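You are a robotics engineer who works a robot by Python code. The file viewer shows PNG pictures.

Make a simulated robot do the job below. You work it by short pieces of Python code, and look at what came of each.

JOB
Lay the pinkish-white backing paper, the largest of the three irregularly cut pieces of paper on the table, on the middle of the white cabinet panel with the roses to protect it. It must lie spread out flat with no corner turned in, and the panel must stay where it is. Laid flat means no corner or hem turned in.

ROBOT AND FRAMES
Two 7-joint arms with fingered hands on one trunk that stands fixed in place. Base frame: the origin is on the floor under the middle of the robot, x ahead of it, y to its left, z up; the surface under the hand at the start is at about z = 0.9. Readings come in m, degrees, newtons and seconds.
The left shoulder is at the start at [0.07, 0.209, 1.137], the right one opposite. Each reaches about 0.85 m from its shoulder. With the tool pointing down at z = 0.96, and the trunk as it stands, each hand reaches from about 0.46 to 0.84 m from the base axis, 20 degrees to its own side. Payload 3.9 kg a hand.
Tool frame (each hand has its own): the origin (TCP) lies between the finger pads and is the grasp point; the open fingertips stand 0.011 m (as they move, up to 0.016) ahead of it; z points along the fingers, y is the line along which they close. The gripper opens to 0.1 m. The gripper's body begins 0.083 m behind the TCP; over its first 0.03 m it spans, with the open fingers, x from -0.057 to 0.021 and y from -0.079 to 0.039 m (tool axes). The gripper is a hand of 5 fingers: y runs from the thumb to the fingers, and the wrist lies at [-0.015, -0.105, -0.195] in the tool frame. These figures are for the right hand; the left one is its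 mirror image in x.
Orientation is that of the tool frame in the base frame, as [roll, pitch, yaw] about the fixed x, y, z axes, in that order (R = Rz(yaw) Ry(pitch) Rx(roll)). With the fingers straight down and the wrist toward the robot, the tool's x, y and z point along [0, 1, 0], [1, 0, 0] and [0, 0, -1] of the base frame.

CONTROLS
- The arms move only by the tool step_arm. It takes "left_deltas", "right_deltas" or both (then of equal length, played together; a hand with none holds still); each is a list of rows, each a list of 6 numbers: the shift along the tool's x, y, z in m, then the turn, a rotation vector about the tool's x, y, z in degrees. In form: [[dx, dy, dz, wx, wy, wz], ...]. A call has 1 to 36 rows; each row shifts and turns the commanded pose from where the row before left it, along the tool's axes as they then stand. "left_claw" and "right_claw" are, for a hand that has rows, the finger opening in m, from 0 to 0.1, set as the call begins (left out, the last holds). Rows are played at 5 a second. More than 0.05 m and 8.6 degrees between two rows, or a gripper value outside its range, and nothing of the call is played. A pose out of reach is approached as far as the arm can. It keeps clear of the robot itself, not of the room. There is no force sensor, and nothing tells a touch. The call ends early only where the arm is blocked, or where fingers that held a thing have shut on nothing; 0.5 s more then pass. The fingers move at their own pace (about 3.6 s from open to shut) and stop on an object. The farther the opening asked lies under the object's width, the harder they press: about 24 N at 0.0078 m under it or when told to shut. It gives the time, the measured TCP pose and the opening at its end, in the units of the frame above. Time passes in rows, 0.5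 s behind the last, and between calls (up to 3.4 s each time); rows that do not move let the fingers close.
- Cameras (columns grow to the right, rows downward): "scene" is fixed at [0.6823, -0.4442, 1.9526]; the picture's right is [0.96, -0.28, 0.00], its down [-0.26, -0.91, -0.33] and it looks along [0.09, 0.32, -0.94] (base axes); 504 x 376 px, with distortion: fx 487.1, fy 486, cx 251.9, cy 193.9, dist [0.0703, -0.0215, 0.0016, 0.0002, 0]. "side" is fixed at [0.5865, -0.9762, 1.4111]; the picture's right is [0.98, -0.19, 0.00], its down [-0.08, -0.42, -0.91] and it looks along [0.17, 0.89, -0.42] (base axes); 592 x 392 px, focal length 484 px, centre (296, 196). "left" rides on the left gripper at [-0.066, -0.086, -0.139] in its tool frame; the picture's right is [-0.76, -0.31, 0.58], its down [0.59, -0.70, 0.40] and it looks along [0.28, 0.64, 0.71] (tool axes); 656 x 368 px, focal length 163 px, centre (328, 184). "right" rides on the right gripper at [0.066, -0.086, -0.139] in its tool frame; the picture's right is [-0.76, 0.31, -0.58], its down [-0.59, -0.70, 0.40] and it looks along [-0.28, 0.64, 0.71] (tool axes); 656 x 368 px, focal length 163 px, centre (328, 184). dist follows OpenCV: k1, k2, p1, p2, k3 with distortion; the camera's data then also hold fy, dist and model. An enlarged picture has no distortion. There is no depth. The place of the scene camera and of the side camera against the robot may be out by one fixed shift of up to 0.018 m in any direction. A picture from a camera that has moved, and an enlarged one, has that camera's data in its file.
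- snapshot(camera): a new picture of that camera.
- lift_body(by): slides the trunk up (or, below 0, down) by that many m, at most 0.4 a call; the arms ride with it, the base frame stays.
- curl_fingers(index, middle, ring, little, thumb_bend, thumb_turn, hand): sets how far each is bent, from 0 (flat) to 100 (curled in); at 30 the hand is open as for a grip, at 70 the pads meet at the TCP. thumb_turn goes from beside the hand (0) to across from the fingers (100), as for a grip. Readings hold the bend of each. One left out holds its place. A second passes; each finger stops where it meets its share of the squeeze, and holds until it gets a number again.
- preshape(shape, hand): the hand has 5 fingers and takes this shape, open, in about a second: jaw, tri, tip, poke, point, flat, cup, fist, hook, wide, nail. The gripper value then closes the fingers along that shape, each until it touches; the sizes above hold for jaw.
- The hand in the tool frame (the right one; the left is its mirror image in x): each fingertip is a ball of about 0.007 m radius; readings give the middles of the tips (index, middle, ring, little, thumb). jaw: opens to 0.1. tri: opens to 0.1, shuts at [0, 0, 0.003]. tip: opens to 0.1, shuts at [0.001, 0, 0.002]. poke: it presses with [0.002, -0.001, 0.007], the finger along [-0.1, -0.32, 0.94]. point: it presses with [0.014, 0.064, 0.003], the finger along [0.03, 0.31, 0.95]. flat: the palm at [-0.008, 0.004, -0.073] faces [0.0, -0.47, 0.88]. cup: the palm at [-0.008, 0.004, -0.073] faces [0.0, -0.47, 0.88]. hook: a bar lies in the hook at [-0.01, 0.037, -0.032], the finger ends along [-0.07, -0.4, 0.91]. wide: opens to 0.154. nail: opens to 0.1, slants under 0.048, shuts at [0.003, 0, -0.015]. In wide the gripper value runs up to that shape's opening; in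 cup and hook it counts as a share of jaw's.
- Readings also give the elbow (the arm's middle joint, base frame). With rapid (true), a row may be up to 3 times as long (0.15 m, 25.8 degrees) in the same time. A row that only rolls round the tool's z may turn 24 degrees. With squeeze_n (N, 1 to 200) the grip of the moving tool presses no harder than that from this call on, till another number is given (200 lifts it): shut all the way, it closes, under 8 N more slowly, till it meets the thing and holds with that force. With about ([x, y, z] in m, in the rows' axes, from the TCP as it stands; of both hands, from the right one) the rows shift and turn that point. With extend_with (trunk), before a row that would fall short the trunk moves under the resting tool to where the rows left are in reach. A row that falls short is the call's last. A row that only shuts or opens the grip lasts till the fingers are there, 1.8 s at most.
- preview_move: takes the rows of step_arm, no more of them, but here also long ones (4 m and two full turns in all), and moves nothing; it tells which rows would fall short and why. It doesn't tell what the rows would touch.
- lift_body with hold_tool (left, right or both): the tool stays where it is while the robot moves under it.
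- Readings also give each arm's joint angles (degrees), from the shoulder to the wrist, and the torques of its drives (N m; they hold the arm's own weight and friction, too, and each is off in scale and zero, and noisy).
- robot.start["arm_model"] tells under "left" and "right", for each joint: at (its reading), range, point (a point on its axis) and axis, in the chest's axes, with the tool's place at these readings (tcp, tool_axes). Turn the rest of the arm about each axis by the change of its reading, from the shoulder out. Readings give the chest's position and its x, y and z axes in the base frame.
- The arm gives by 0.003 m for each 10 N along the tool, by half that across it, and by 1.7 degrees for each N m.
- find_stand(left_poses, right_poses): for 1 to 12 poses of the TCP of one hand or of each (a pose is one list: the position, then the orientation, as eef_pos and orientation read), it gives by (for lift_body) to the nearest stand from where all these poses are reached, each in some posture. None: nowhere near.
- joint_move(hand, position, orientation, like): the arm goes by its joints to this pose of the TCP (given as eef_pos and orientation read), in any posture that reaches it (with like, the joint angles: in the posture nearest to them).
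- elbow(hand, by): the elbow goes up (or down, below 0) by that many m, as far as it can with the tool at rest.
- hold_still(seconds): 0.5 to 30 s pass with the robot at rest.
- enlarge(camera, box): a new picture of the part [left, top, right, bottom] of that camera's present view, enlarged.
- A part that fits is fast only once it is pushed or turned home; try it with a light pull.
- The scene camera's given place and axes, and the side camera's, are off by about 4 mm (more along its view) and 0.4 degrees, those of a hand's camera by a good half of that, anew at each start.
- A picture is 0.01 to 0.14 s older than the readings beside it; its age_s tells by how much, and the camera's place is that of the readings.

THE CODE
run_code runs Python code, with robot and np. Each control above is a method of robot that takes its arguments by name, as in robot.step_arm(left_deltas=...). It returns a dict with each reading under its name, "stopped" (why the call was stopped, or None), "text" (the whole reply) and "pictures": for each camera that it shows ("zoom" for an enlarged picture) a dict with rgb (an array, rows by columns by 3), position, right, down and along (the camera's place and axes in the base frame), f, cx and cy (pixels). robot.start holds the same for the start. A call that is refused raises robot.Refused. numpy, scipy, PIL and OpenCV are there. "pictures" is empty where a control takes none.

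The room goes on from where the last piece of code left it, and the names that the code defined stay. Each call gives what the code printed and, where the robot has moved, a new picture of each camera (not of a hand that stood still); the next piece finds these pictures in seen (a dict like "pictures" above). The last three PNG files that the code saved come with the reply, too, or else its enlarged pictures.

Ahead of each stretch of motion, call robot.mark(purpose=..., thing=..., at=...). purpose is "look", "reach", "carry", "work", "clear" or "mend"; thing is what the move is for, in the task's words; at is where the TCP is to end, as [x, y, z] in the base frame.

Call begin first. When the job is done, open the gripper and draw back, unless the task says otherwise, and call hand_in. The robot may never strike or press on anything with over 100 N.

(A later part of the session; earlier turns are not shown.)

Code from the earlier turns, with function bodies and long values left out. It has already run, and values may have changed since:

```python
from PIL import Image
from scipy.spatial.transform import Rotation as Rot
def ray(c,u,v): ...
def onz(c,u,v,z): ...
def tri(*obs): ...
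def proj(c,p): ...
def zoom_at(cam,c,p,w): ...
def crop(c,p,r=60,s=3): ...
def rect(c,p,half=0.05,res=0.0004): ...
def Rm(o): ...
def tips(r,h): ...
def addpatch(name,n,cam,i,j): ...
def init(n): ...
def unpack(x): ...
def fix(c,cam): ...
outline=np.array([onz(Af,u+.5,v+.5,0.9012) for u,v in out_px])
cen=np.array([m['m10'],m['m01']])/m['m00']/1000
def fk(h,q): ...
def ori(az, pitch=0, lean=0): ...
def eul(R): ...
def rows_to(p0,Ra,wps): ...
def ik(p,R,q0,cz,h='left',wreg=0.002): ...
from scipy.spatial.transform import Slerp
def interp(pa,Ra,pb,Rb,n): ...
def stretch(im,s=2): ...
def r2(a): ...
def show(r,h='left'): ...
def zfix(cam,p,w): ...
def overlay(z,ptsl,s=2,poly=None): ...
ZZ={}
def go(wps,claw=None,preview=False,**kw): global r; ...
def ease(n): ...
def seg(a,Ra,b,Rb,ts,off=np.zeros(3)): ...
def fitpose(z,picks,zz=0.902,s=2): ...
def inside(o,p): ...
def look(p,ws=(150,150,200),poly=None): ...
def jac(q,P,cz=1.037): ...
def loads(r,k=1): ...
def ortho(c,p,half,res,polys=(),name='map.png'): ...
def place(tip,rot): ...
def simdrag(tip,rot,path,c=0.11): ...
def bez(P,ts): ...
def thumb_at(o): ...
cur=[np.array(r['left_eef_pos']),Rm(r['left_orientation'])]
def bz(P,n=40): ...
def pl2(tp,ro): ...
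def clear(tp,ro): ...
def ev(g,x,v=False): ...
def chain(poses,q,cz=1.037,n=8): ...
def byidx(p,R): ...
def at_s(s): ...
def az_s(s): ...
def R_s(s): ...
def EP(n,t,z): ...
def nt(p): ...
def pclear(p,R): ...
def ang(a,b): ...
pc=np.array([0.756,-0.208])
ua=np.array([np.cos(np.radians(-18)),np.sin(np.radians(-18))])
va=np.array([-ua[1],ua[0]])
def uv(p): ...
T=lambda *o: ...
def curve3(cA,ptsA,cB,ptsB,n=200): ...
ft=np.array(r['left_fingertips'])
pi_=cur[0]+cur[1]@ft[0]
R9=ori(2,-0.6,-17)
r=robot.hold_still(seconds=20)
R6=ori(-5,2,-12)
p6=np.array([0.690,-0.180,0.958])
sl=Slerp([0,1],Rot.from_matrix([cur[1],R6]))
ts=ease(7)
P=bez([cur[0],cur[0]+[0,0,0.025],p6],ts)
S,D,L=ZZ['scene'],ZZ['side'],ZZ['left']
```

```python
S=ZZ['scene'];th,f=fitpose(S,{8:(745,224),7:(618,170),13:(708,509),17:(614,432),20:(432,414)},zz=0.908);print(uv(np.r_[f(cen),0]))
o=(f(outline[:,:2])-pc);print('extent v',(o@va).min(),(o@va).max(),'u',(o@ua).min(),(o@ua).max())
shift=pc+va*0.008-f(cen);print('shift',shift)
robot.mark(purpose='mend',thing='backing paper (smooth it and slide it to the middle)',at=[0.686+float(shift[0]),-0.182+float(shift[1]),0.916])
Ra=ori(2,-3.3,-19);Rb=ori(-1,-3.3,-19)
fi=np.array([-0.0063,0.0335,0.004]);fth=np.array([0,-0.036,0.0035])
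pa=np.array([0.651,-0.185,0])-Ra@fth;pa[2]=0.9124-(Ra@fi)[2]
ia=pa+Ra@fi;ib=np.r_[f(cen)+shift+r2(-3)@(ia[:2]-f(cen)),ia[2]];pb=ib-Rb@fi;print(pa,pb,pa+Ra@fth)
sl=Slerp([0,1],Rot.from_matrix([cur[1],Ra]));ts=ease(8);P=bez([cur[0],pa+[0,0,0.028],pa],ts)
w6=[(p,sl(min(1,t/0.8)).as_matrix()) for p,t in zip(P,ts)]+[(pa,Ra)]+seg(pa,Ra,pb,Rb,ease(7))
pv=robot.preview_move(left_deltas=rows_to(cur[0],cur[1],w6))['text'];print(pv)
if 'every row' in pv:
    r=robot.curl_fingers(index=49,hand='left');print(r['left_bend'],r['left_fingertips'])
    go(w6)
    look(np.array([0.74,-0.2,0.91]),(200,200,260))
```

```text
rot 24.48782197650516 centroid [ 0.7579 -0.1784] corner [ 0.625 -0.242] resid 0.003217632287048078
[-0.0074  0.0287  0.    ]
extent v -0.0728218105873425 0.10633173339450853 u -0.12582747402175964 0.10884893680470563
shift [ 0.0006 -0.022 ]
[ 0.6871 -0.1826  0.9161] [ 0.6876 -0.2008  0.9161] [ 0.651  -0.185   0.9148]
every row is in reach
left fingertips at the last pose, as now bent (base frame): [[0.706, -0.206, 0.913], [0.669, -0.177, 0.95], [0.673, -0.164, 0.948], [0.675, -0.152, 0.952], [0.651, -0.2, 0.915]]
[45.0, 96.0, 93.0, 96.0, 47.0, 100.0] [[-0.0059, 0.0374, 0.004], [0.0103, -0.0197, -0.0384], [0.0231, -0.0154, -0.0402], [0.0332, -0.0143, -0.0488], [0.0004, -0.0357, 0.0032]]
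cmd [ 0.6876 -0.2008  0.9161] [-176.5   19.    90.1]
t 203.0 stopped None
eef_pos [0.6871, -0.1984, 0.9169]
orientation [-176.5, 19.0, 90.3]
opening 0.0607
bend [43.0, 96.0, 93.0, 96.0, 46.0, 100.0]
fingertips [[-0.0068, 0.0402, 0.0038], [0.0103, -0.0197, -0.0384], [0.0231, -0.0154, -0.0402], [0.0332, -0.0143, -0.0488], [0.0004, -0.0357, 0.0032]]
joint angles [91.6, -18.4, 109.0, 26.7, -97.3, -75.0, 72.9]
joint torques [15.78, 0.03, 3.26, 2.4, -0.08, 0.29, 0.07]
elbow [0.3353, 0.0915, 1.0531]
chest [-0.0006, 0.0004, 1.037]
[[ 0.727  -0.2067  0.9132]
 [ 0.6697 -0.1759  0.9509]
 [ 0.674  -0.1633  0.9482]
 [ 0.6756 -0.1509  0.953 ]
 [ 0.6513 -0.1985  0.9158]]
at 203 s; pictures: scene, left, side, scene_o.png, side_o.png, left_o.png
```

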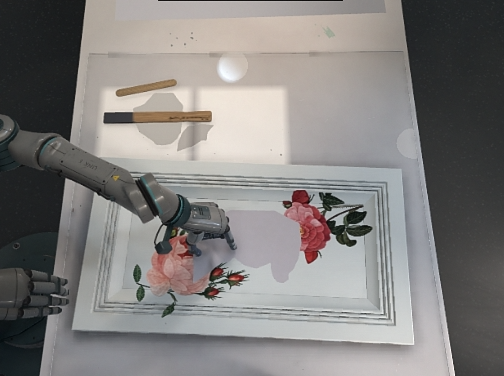

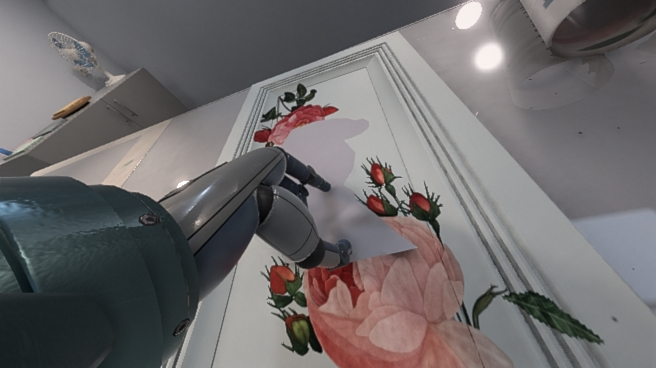

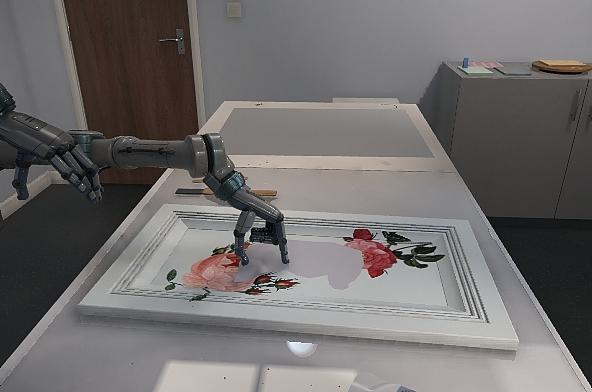

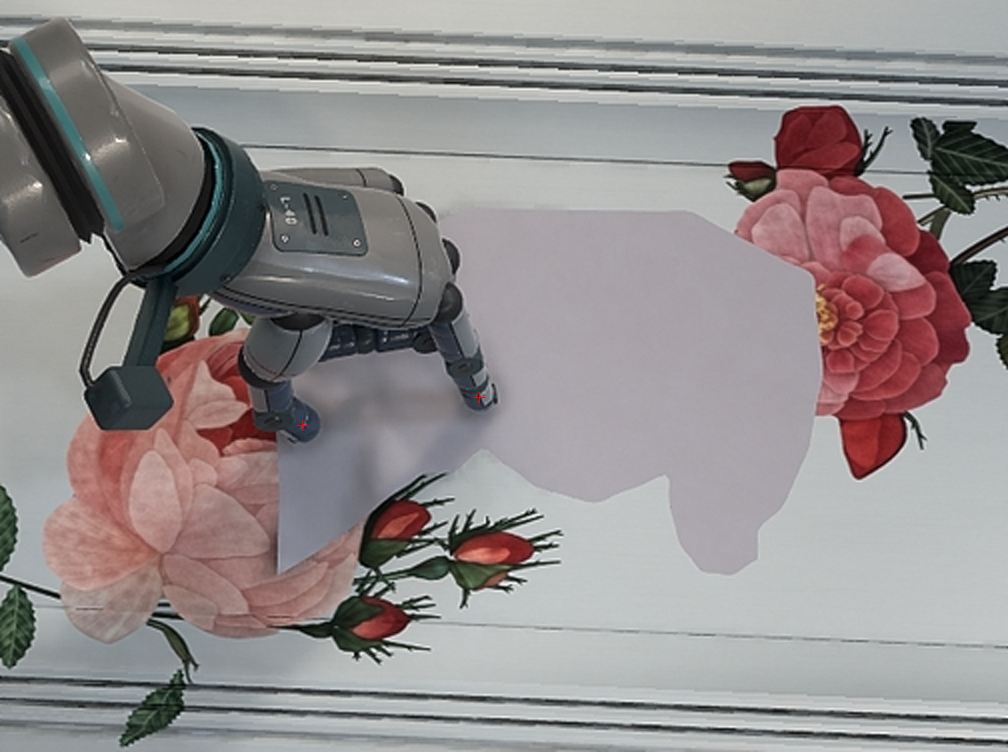

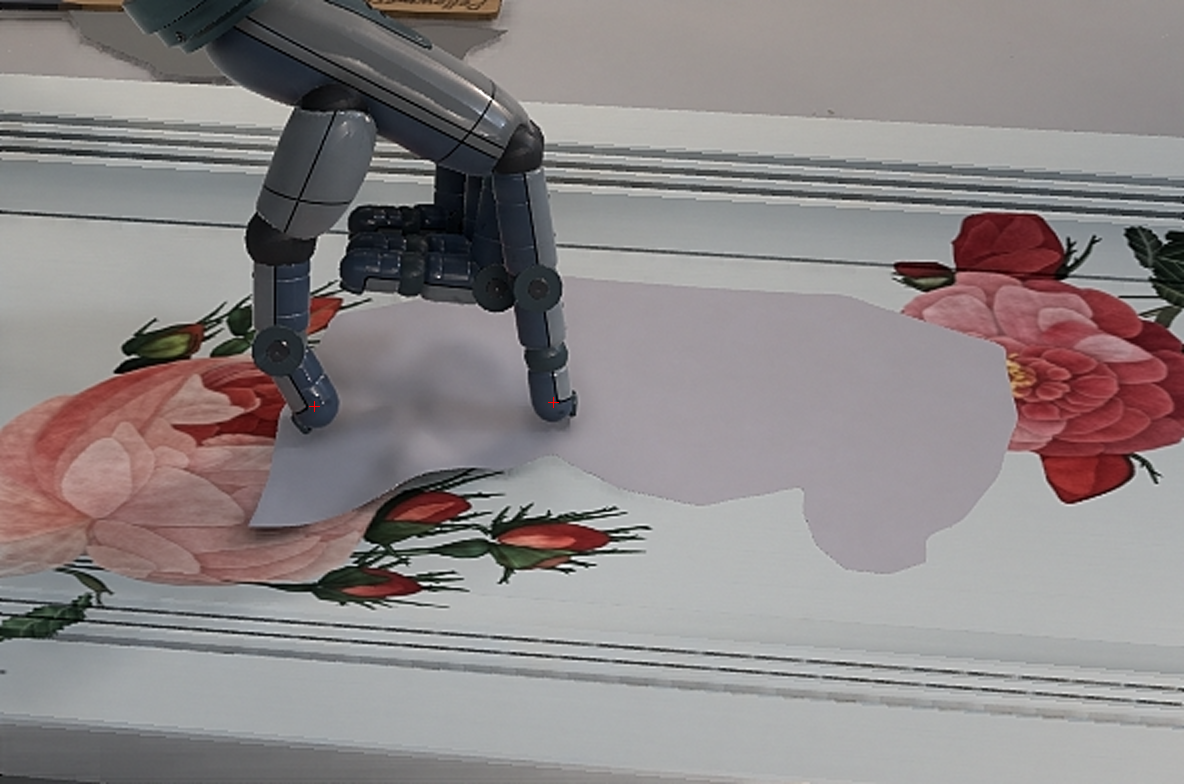

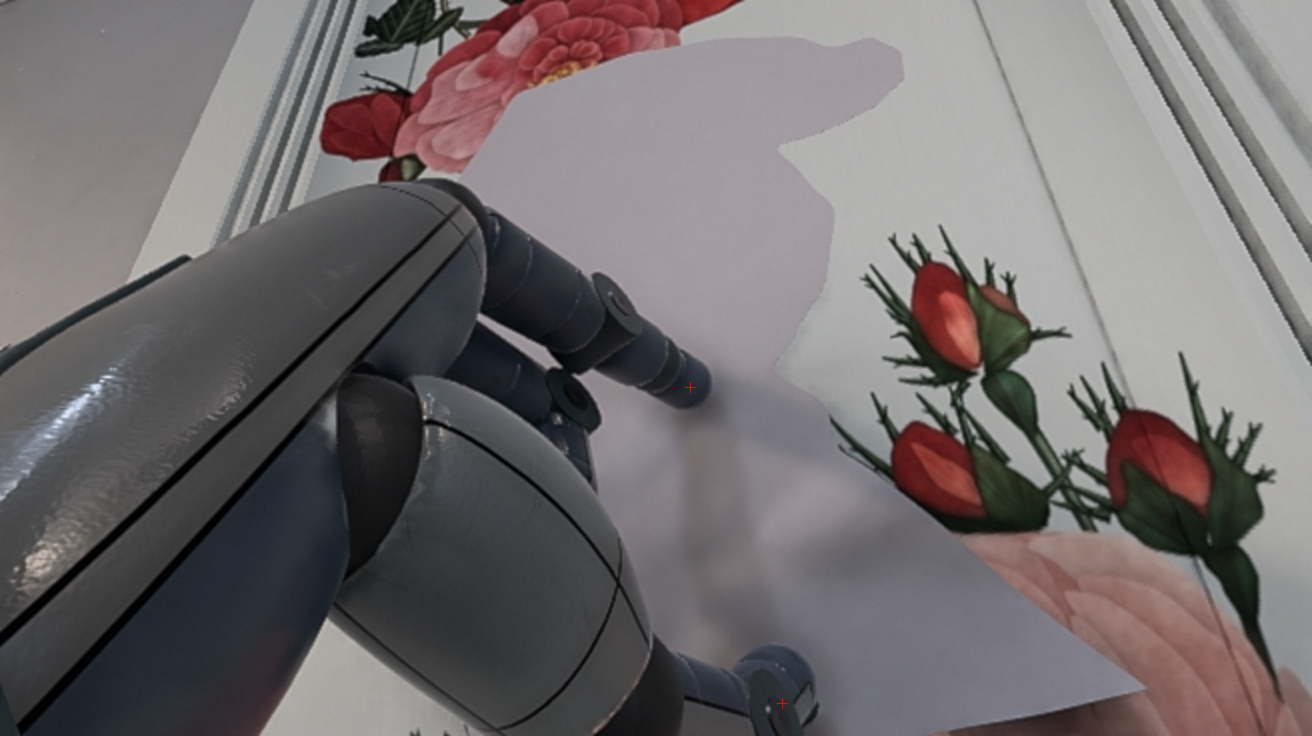

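```python
S=ZZ['scene'];th,f=fitpose(S,{8:(813,269),7:(688,211),13:(758,559),17:(668,475),20:(486,449)},zz=0.908);print(uv(np.r_[f(cen),0]))
r=robot.hold_still(seconds=15)
robot.mark(purpose='clear',thing='backing paper',at=[0.60,0.12,1.08])
R6=ori(-2,3,-15);p6=cur[0]+[-0.004,0.012,0.05]
sl=Slerp([0,1],Rot.from_matrix([cur[1],R6]));ts=ease(6);P=bez([cur[0],cur[0]+[0,0,0.03],p6],ts)
go([(p,sl(t*t).as_matrix()) for p,t in zip(P,ts)])
look(np.array([0.68,-0.21,0.915]),(110,100,240))
```

```text
rot 21.34726403202778 centroid [ 0.7625 -0.201 ] corner [ 0.6264 -0.2572] resid 0.004336186023253447
[0.004  0.0087 0.    ]
cmd [ 0.6836 -0.1888  0.9661] [176.9  15.   87.2]
t 219.6 stopped None
eef_pos [0.6829, -0.1873, 0.9655]
orientation [176.9, 15.1, 87.5]
opening 0.0605
bend [44.0, 96.0, 93.0, 96.0, 46.0, 100.0]
fingertips [[-0.0057, 0.0393, 0.0036], [0.0103, -0.0197, -0.0384], [0.0231, -0.0154, -0.0402], [0.0332, -0.0143, -0.0488], [0.0004, -0.0357, 0.0032]]
joint angles [94.0, -12.3, 108.9, 40.1, -100.8, -81.0, 79.2]
joint torques [16.49, 0.22, 5.23, 1.48, -0.27, 0.51, 0.02]
elbow [0.3445, 0.1204, 1.0635]
chest [-0.0006, -0.0006, 1.0371]
[[ 0.722  -0.1949  0.9656]
 [ 0.662  -0.1667  0.9988]
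 [ 0.6668 -0.154   0.9974]
 [ 0.6679 -0.1421  1.0032]
 [ 0.6474 -0.1867  0.9604]]
at 220 s; pictures: scene, left, side, scene_o.png, side_o.png, left_o.png
```

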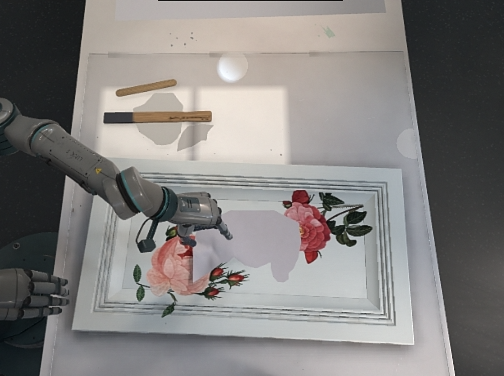

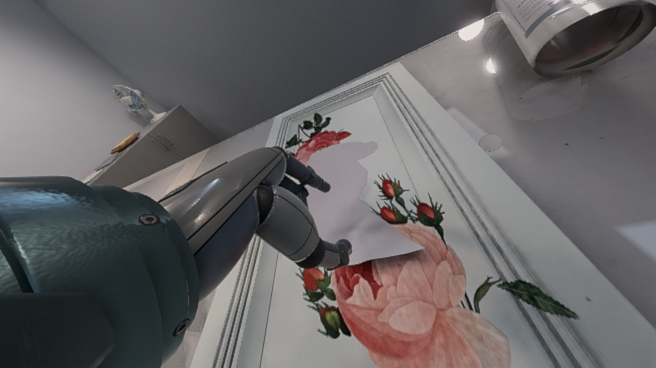

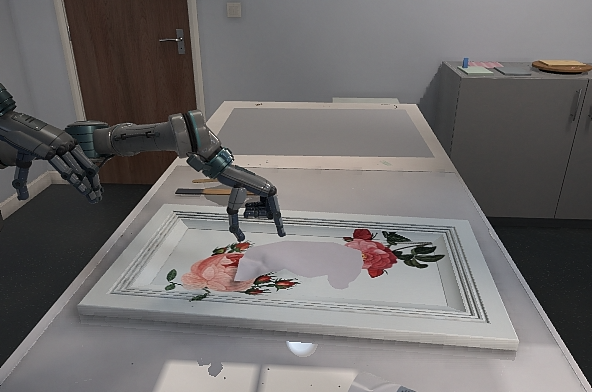

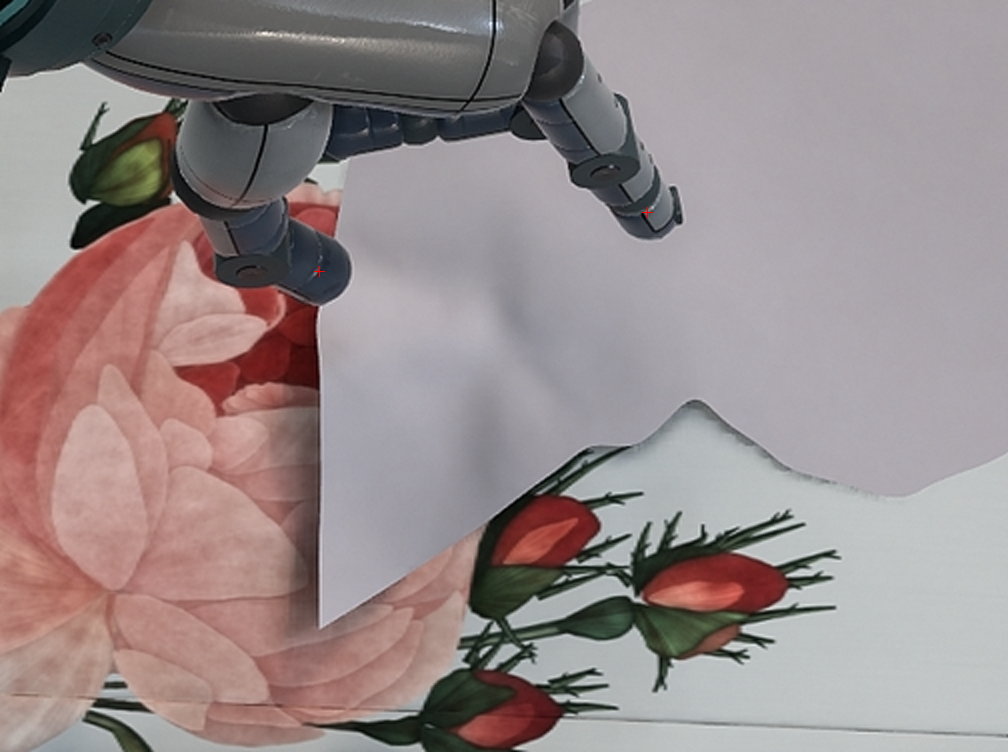

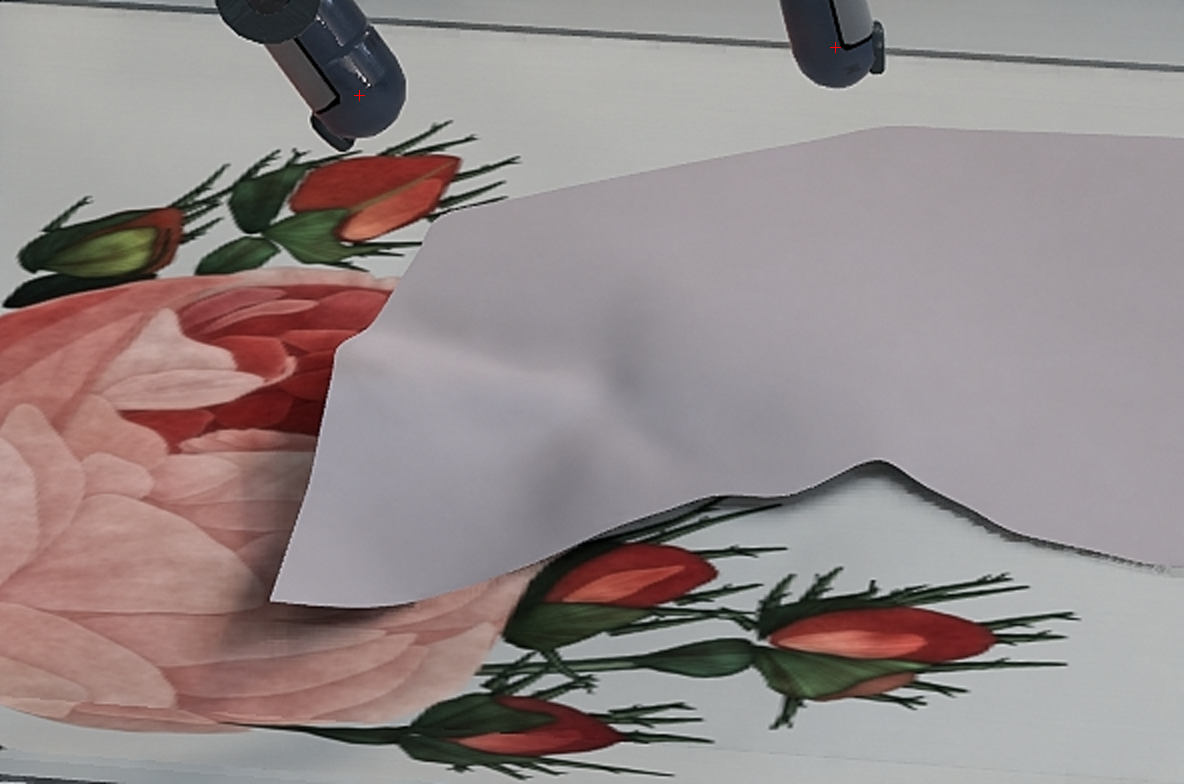

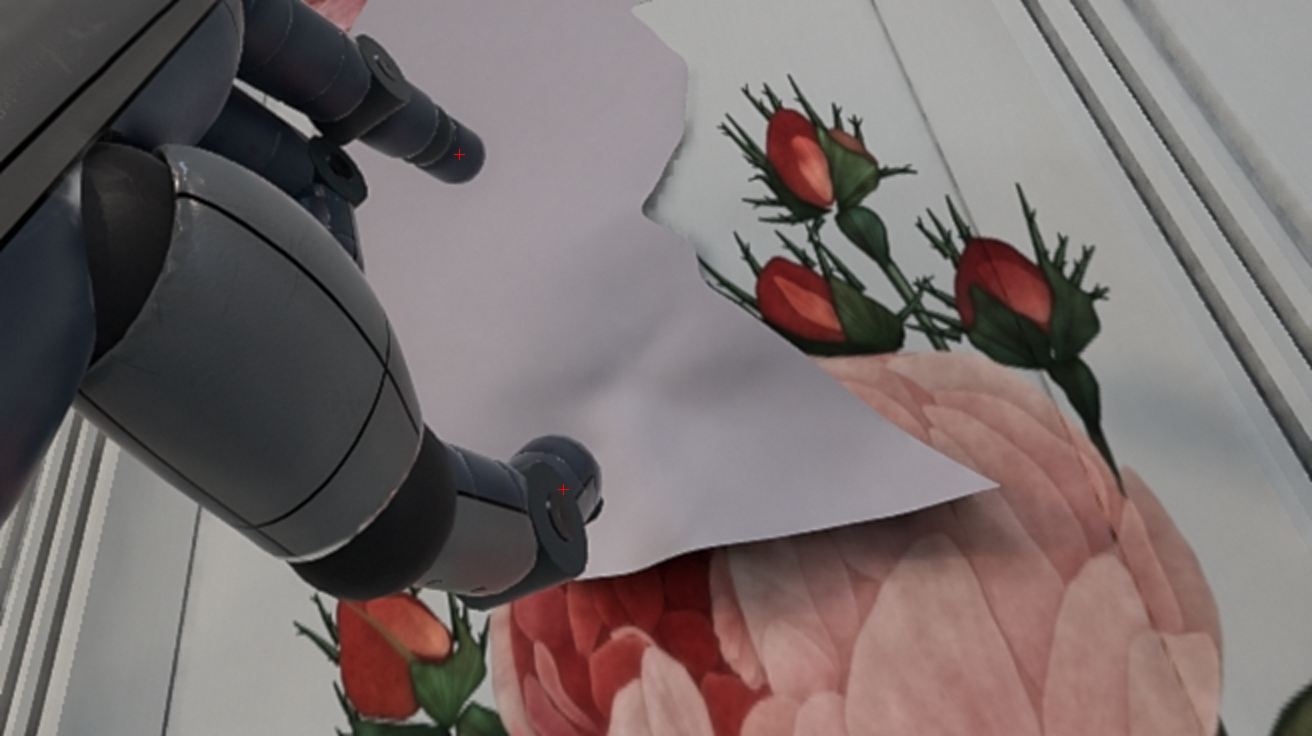

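```python
S,D,L=ZZ['scene'],ZZ['side'],ZZ['left']
print('tip',T((S,319,629),(D,271,601),(L,1000,486)))
E1=curve3(S,[(320,520),(321,430),(321,370),(318,330)],L,[(1000,486),(900,514),(800,533),(700,549),(660,560),(620,575),(585,579)])
pz=np.array([0.57,0.14,1.11]);Rz=ori(0,5,0)
robot.mark(purpose='clear',thing='backing paper',at=[float(x) for x in pz])
sl=Slerp([0,1],Rot.from_matrix([cur[1],Rz]));ts=ease(16);P=bez([cur[0],cur[0]+[-0.03,0.09,0.11],pz],ts)
go([(p,sl(t).as_matrix()) for p,t in zip(P,ts)],claw=0.1)
look(np.array([0.756,-0.205,0.91]),(200,200,0))
s0=robot.start['pictures']['scene']['rgb'];s1_=robot.snapshot(camera='scene')['pictures']['scene']['rgb']
Image.fromarray(np.hstack([s0,s1_,np.clip(np.abs(s0.astype(int)-s1_)*3,0,255).astype(np.uint8)])).save('cmp.png')
```

```text
tip (array([ 0.6264, -0.2562,  0.9156]), [0.0008, 0.0006, 0.0014])
(320, 520) [873. 519.] (array([ 0.6319, -0.2325,  0.9174]), [0.0, 0.0])
(321, 430) [765. 539.] (array([ 0.637 , -0.2126,  0.919 ]), [0.0001, 0.0001])
(321, 370) [692. 551.] (array([ 0.6405, -0.199 ,  0.9203]), [0.0, 0.0])
(318, 330) [646. 565.] (array([ 0.642 , -0.1895,  0.9203]), [0.0, 0.0])
cmd [0.57 0.14 1.11] [175.   0.  90.]
t 223.1 stopped None
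eef_pos [0.571, 0.1415, 1.1098]
orientation [175.1, 0.5, 89.7]
opening 0.0986
bend [30.0, 30.0, 93.0, 96.0, 31.0, 98.0]
fingertips [[-0.0076, 0.0549, -0.0002], [0.0082, 0.0575, 0.0043], [0.0231, -0.0154, -0.0402], [0.0332, -0.0143, -0.0488], [0.0001, -0.0569, 0.0031]]
joint angles [101.3, 42.4, 119.1, 96.9, -68.4, -123.0, 89.7]
joint torques [13.45, -1.06, 6.93, -1.14, -0.45, -0.04, 0.12]
elbow [0.2899, 0.3817, 1.0982]
chest [0.001, 0.0002, 1.0371]
[[0.6256 0.1337 1.1148]
 [0.6287 0.1494 1.1104]
 [0.5523 0.165  1.1483]
 [0.5528 0.1752 1.1569]
 [0.5146 0.1418 1.1019]]
at 223 s; pictures: scene, left, side, scene_o.png, side_o.png, cmp.png
```

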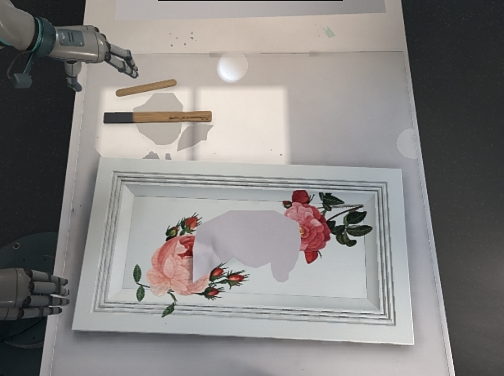

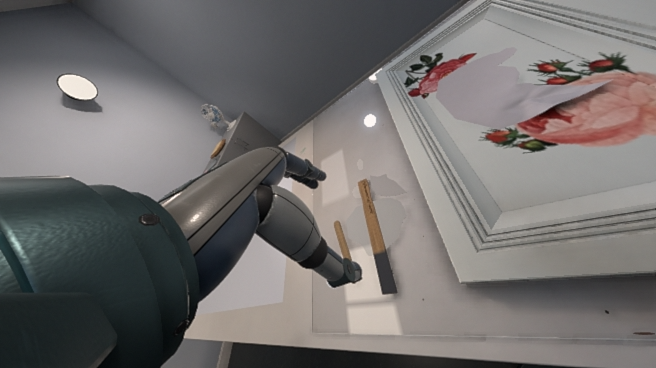

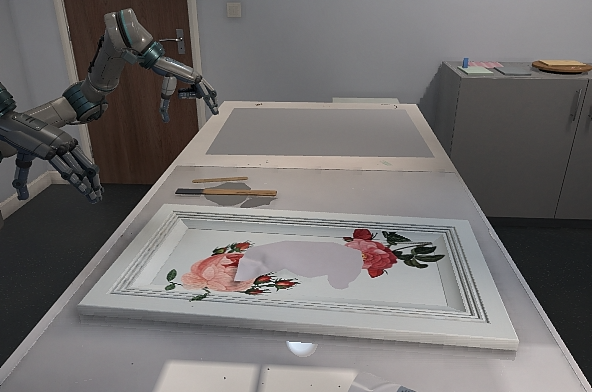

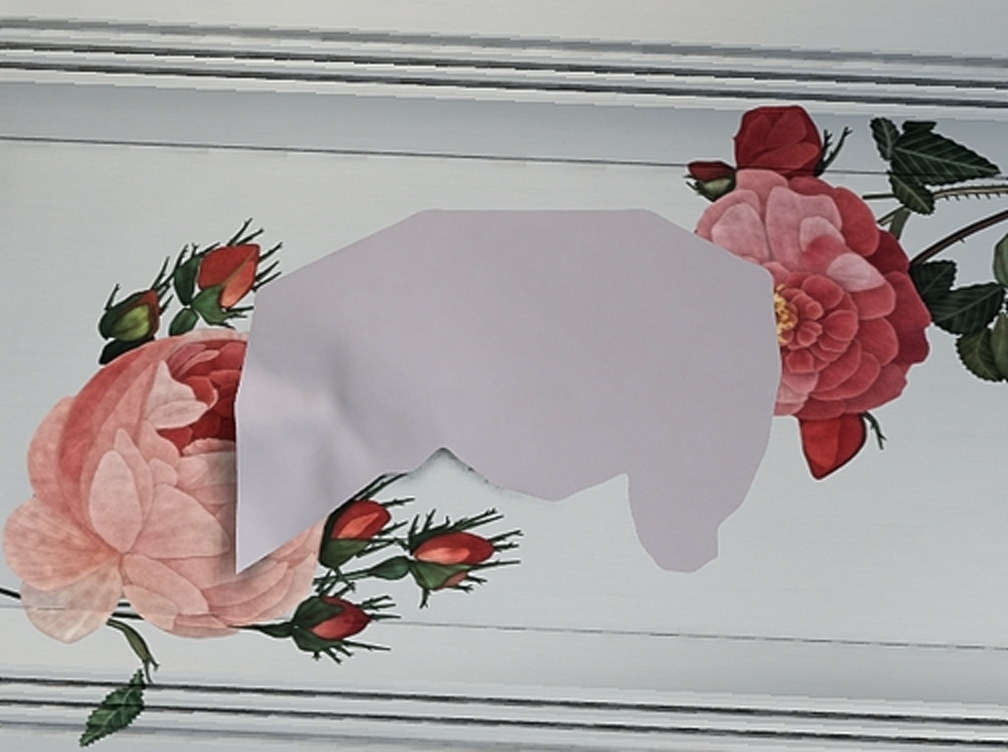

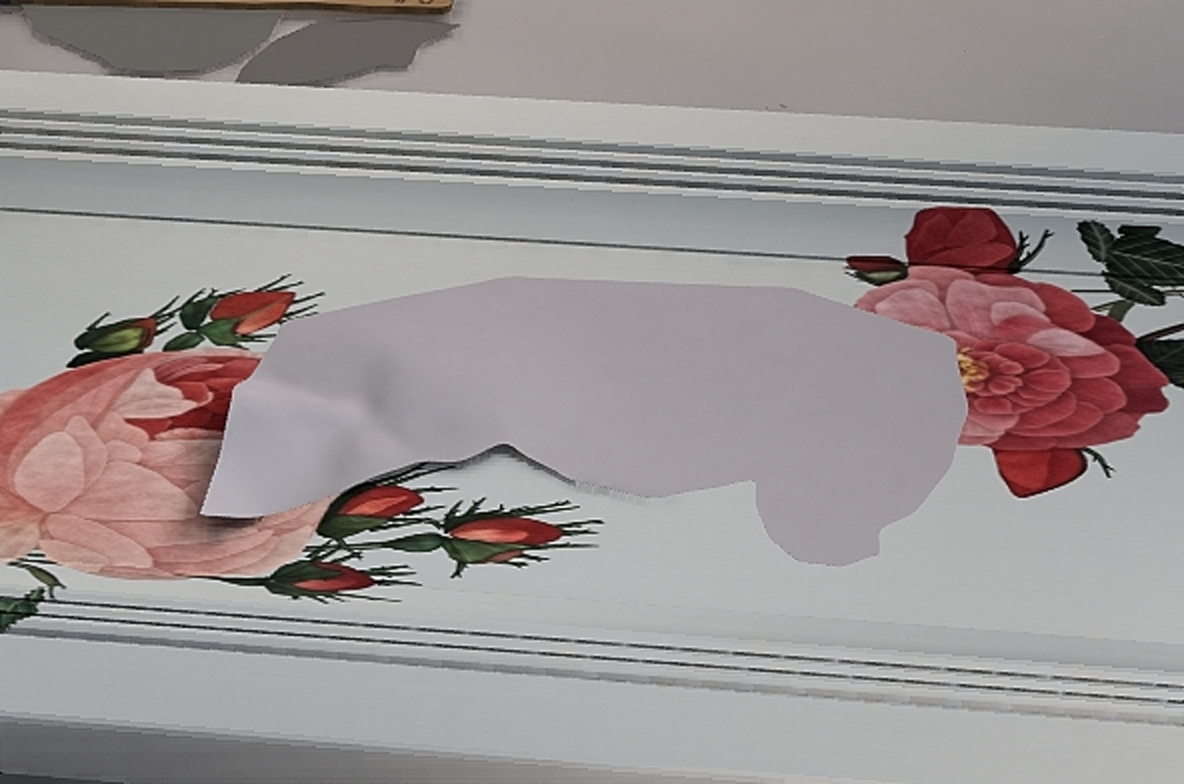

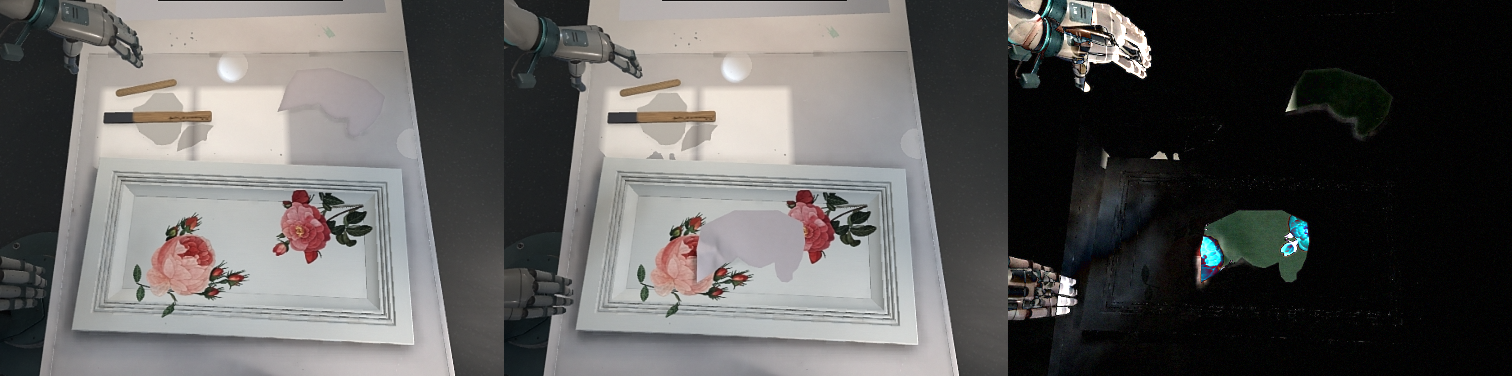

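Request:
hand_in()

```text
Handed in.
```

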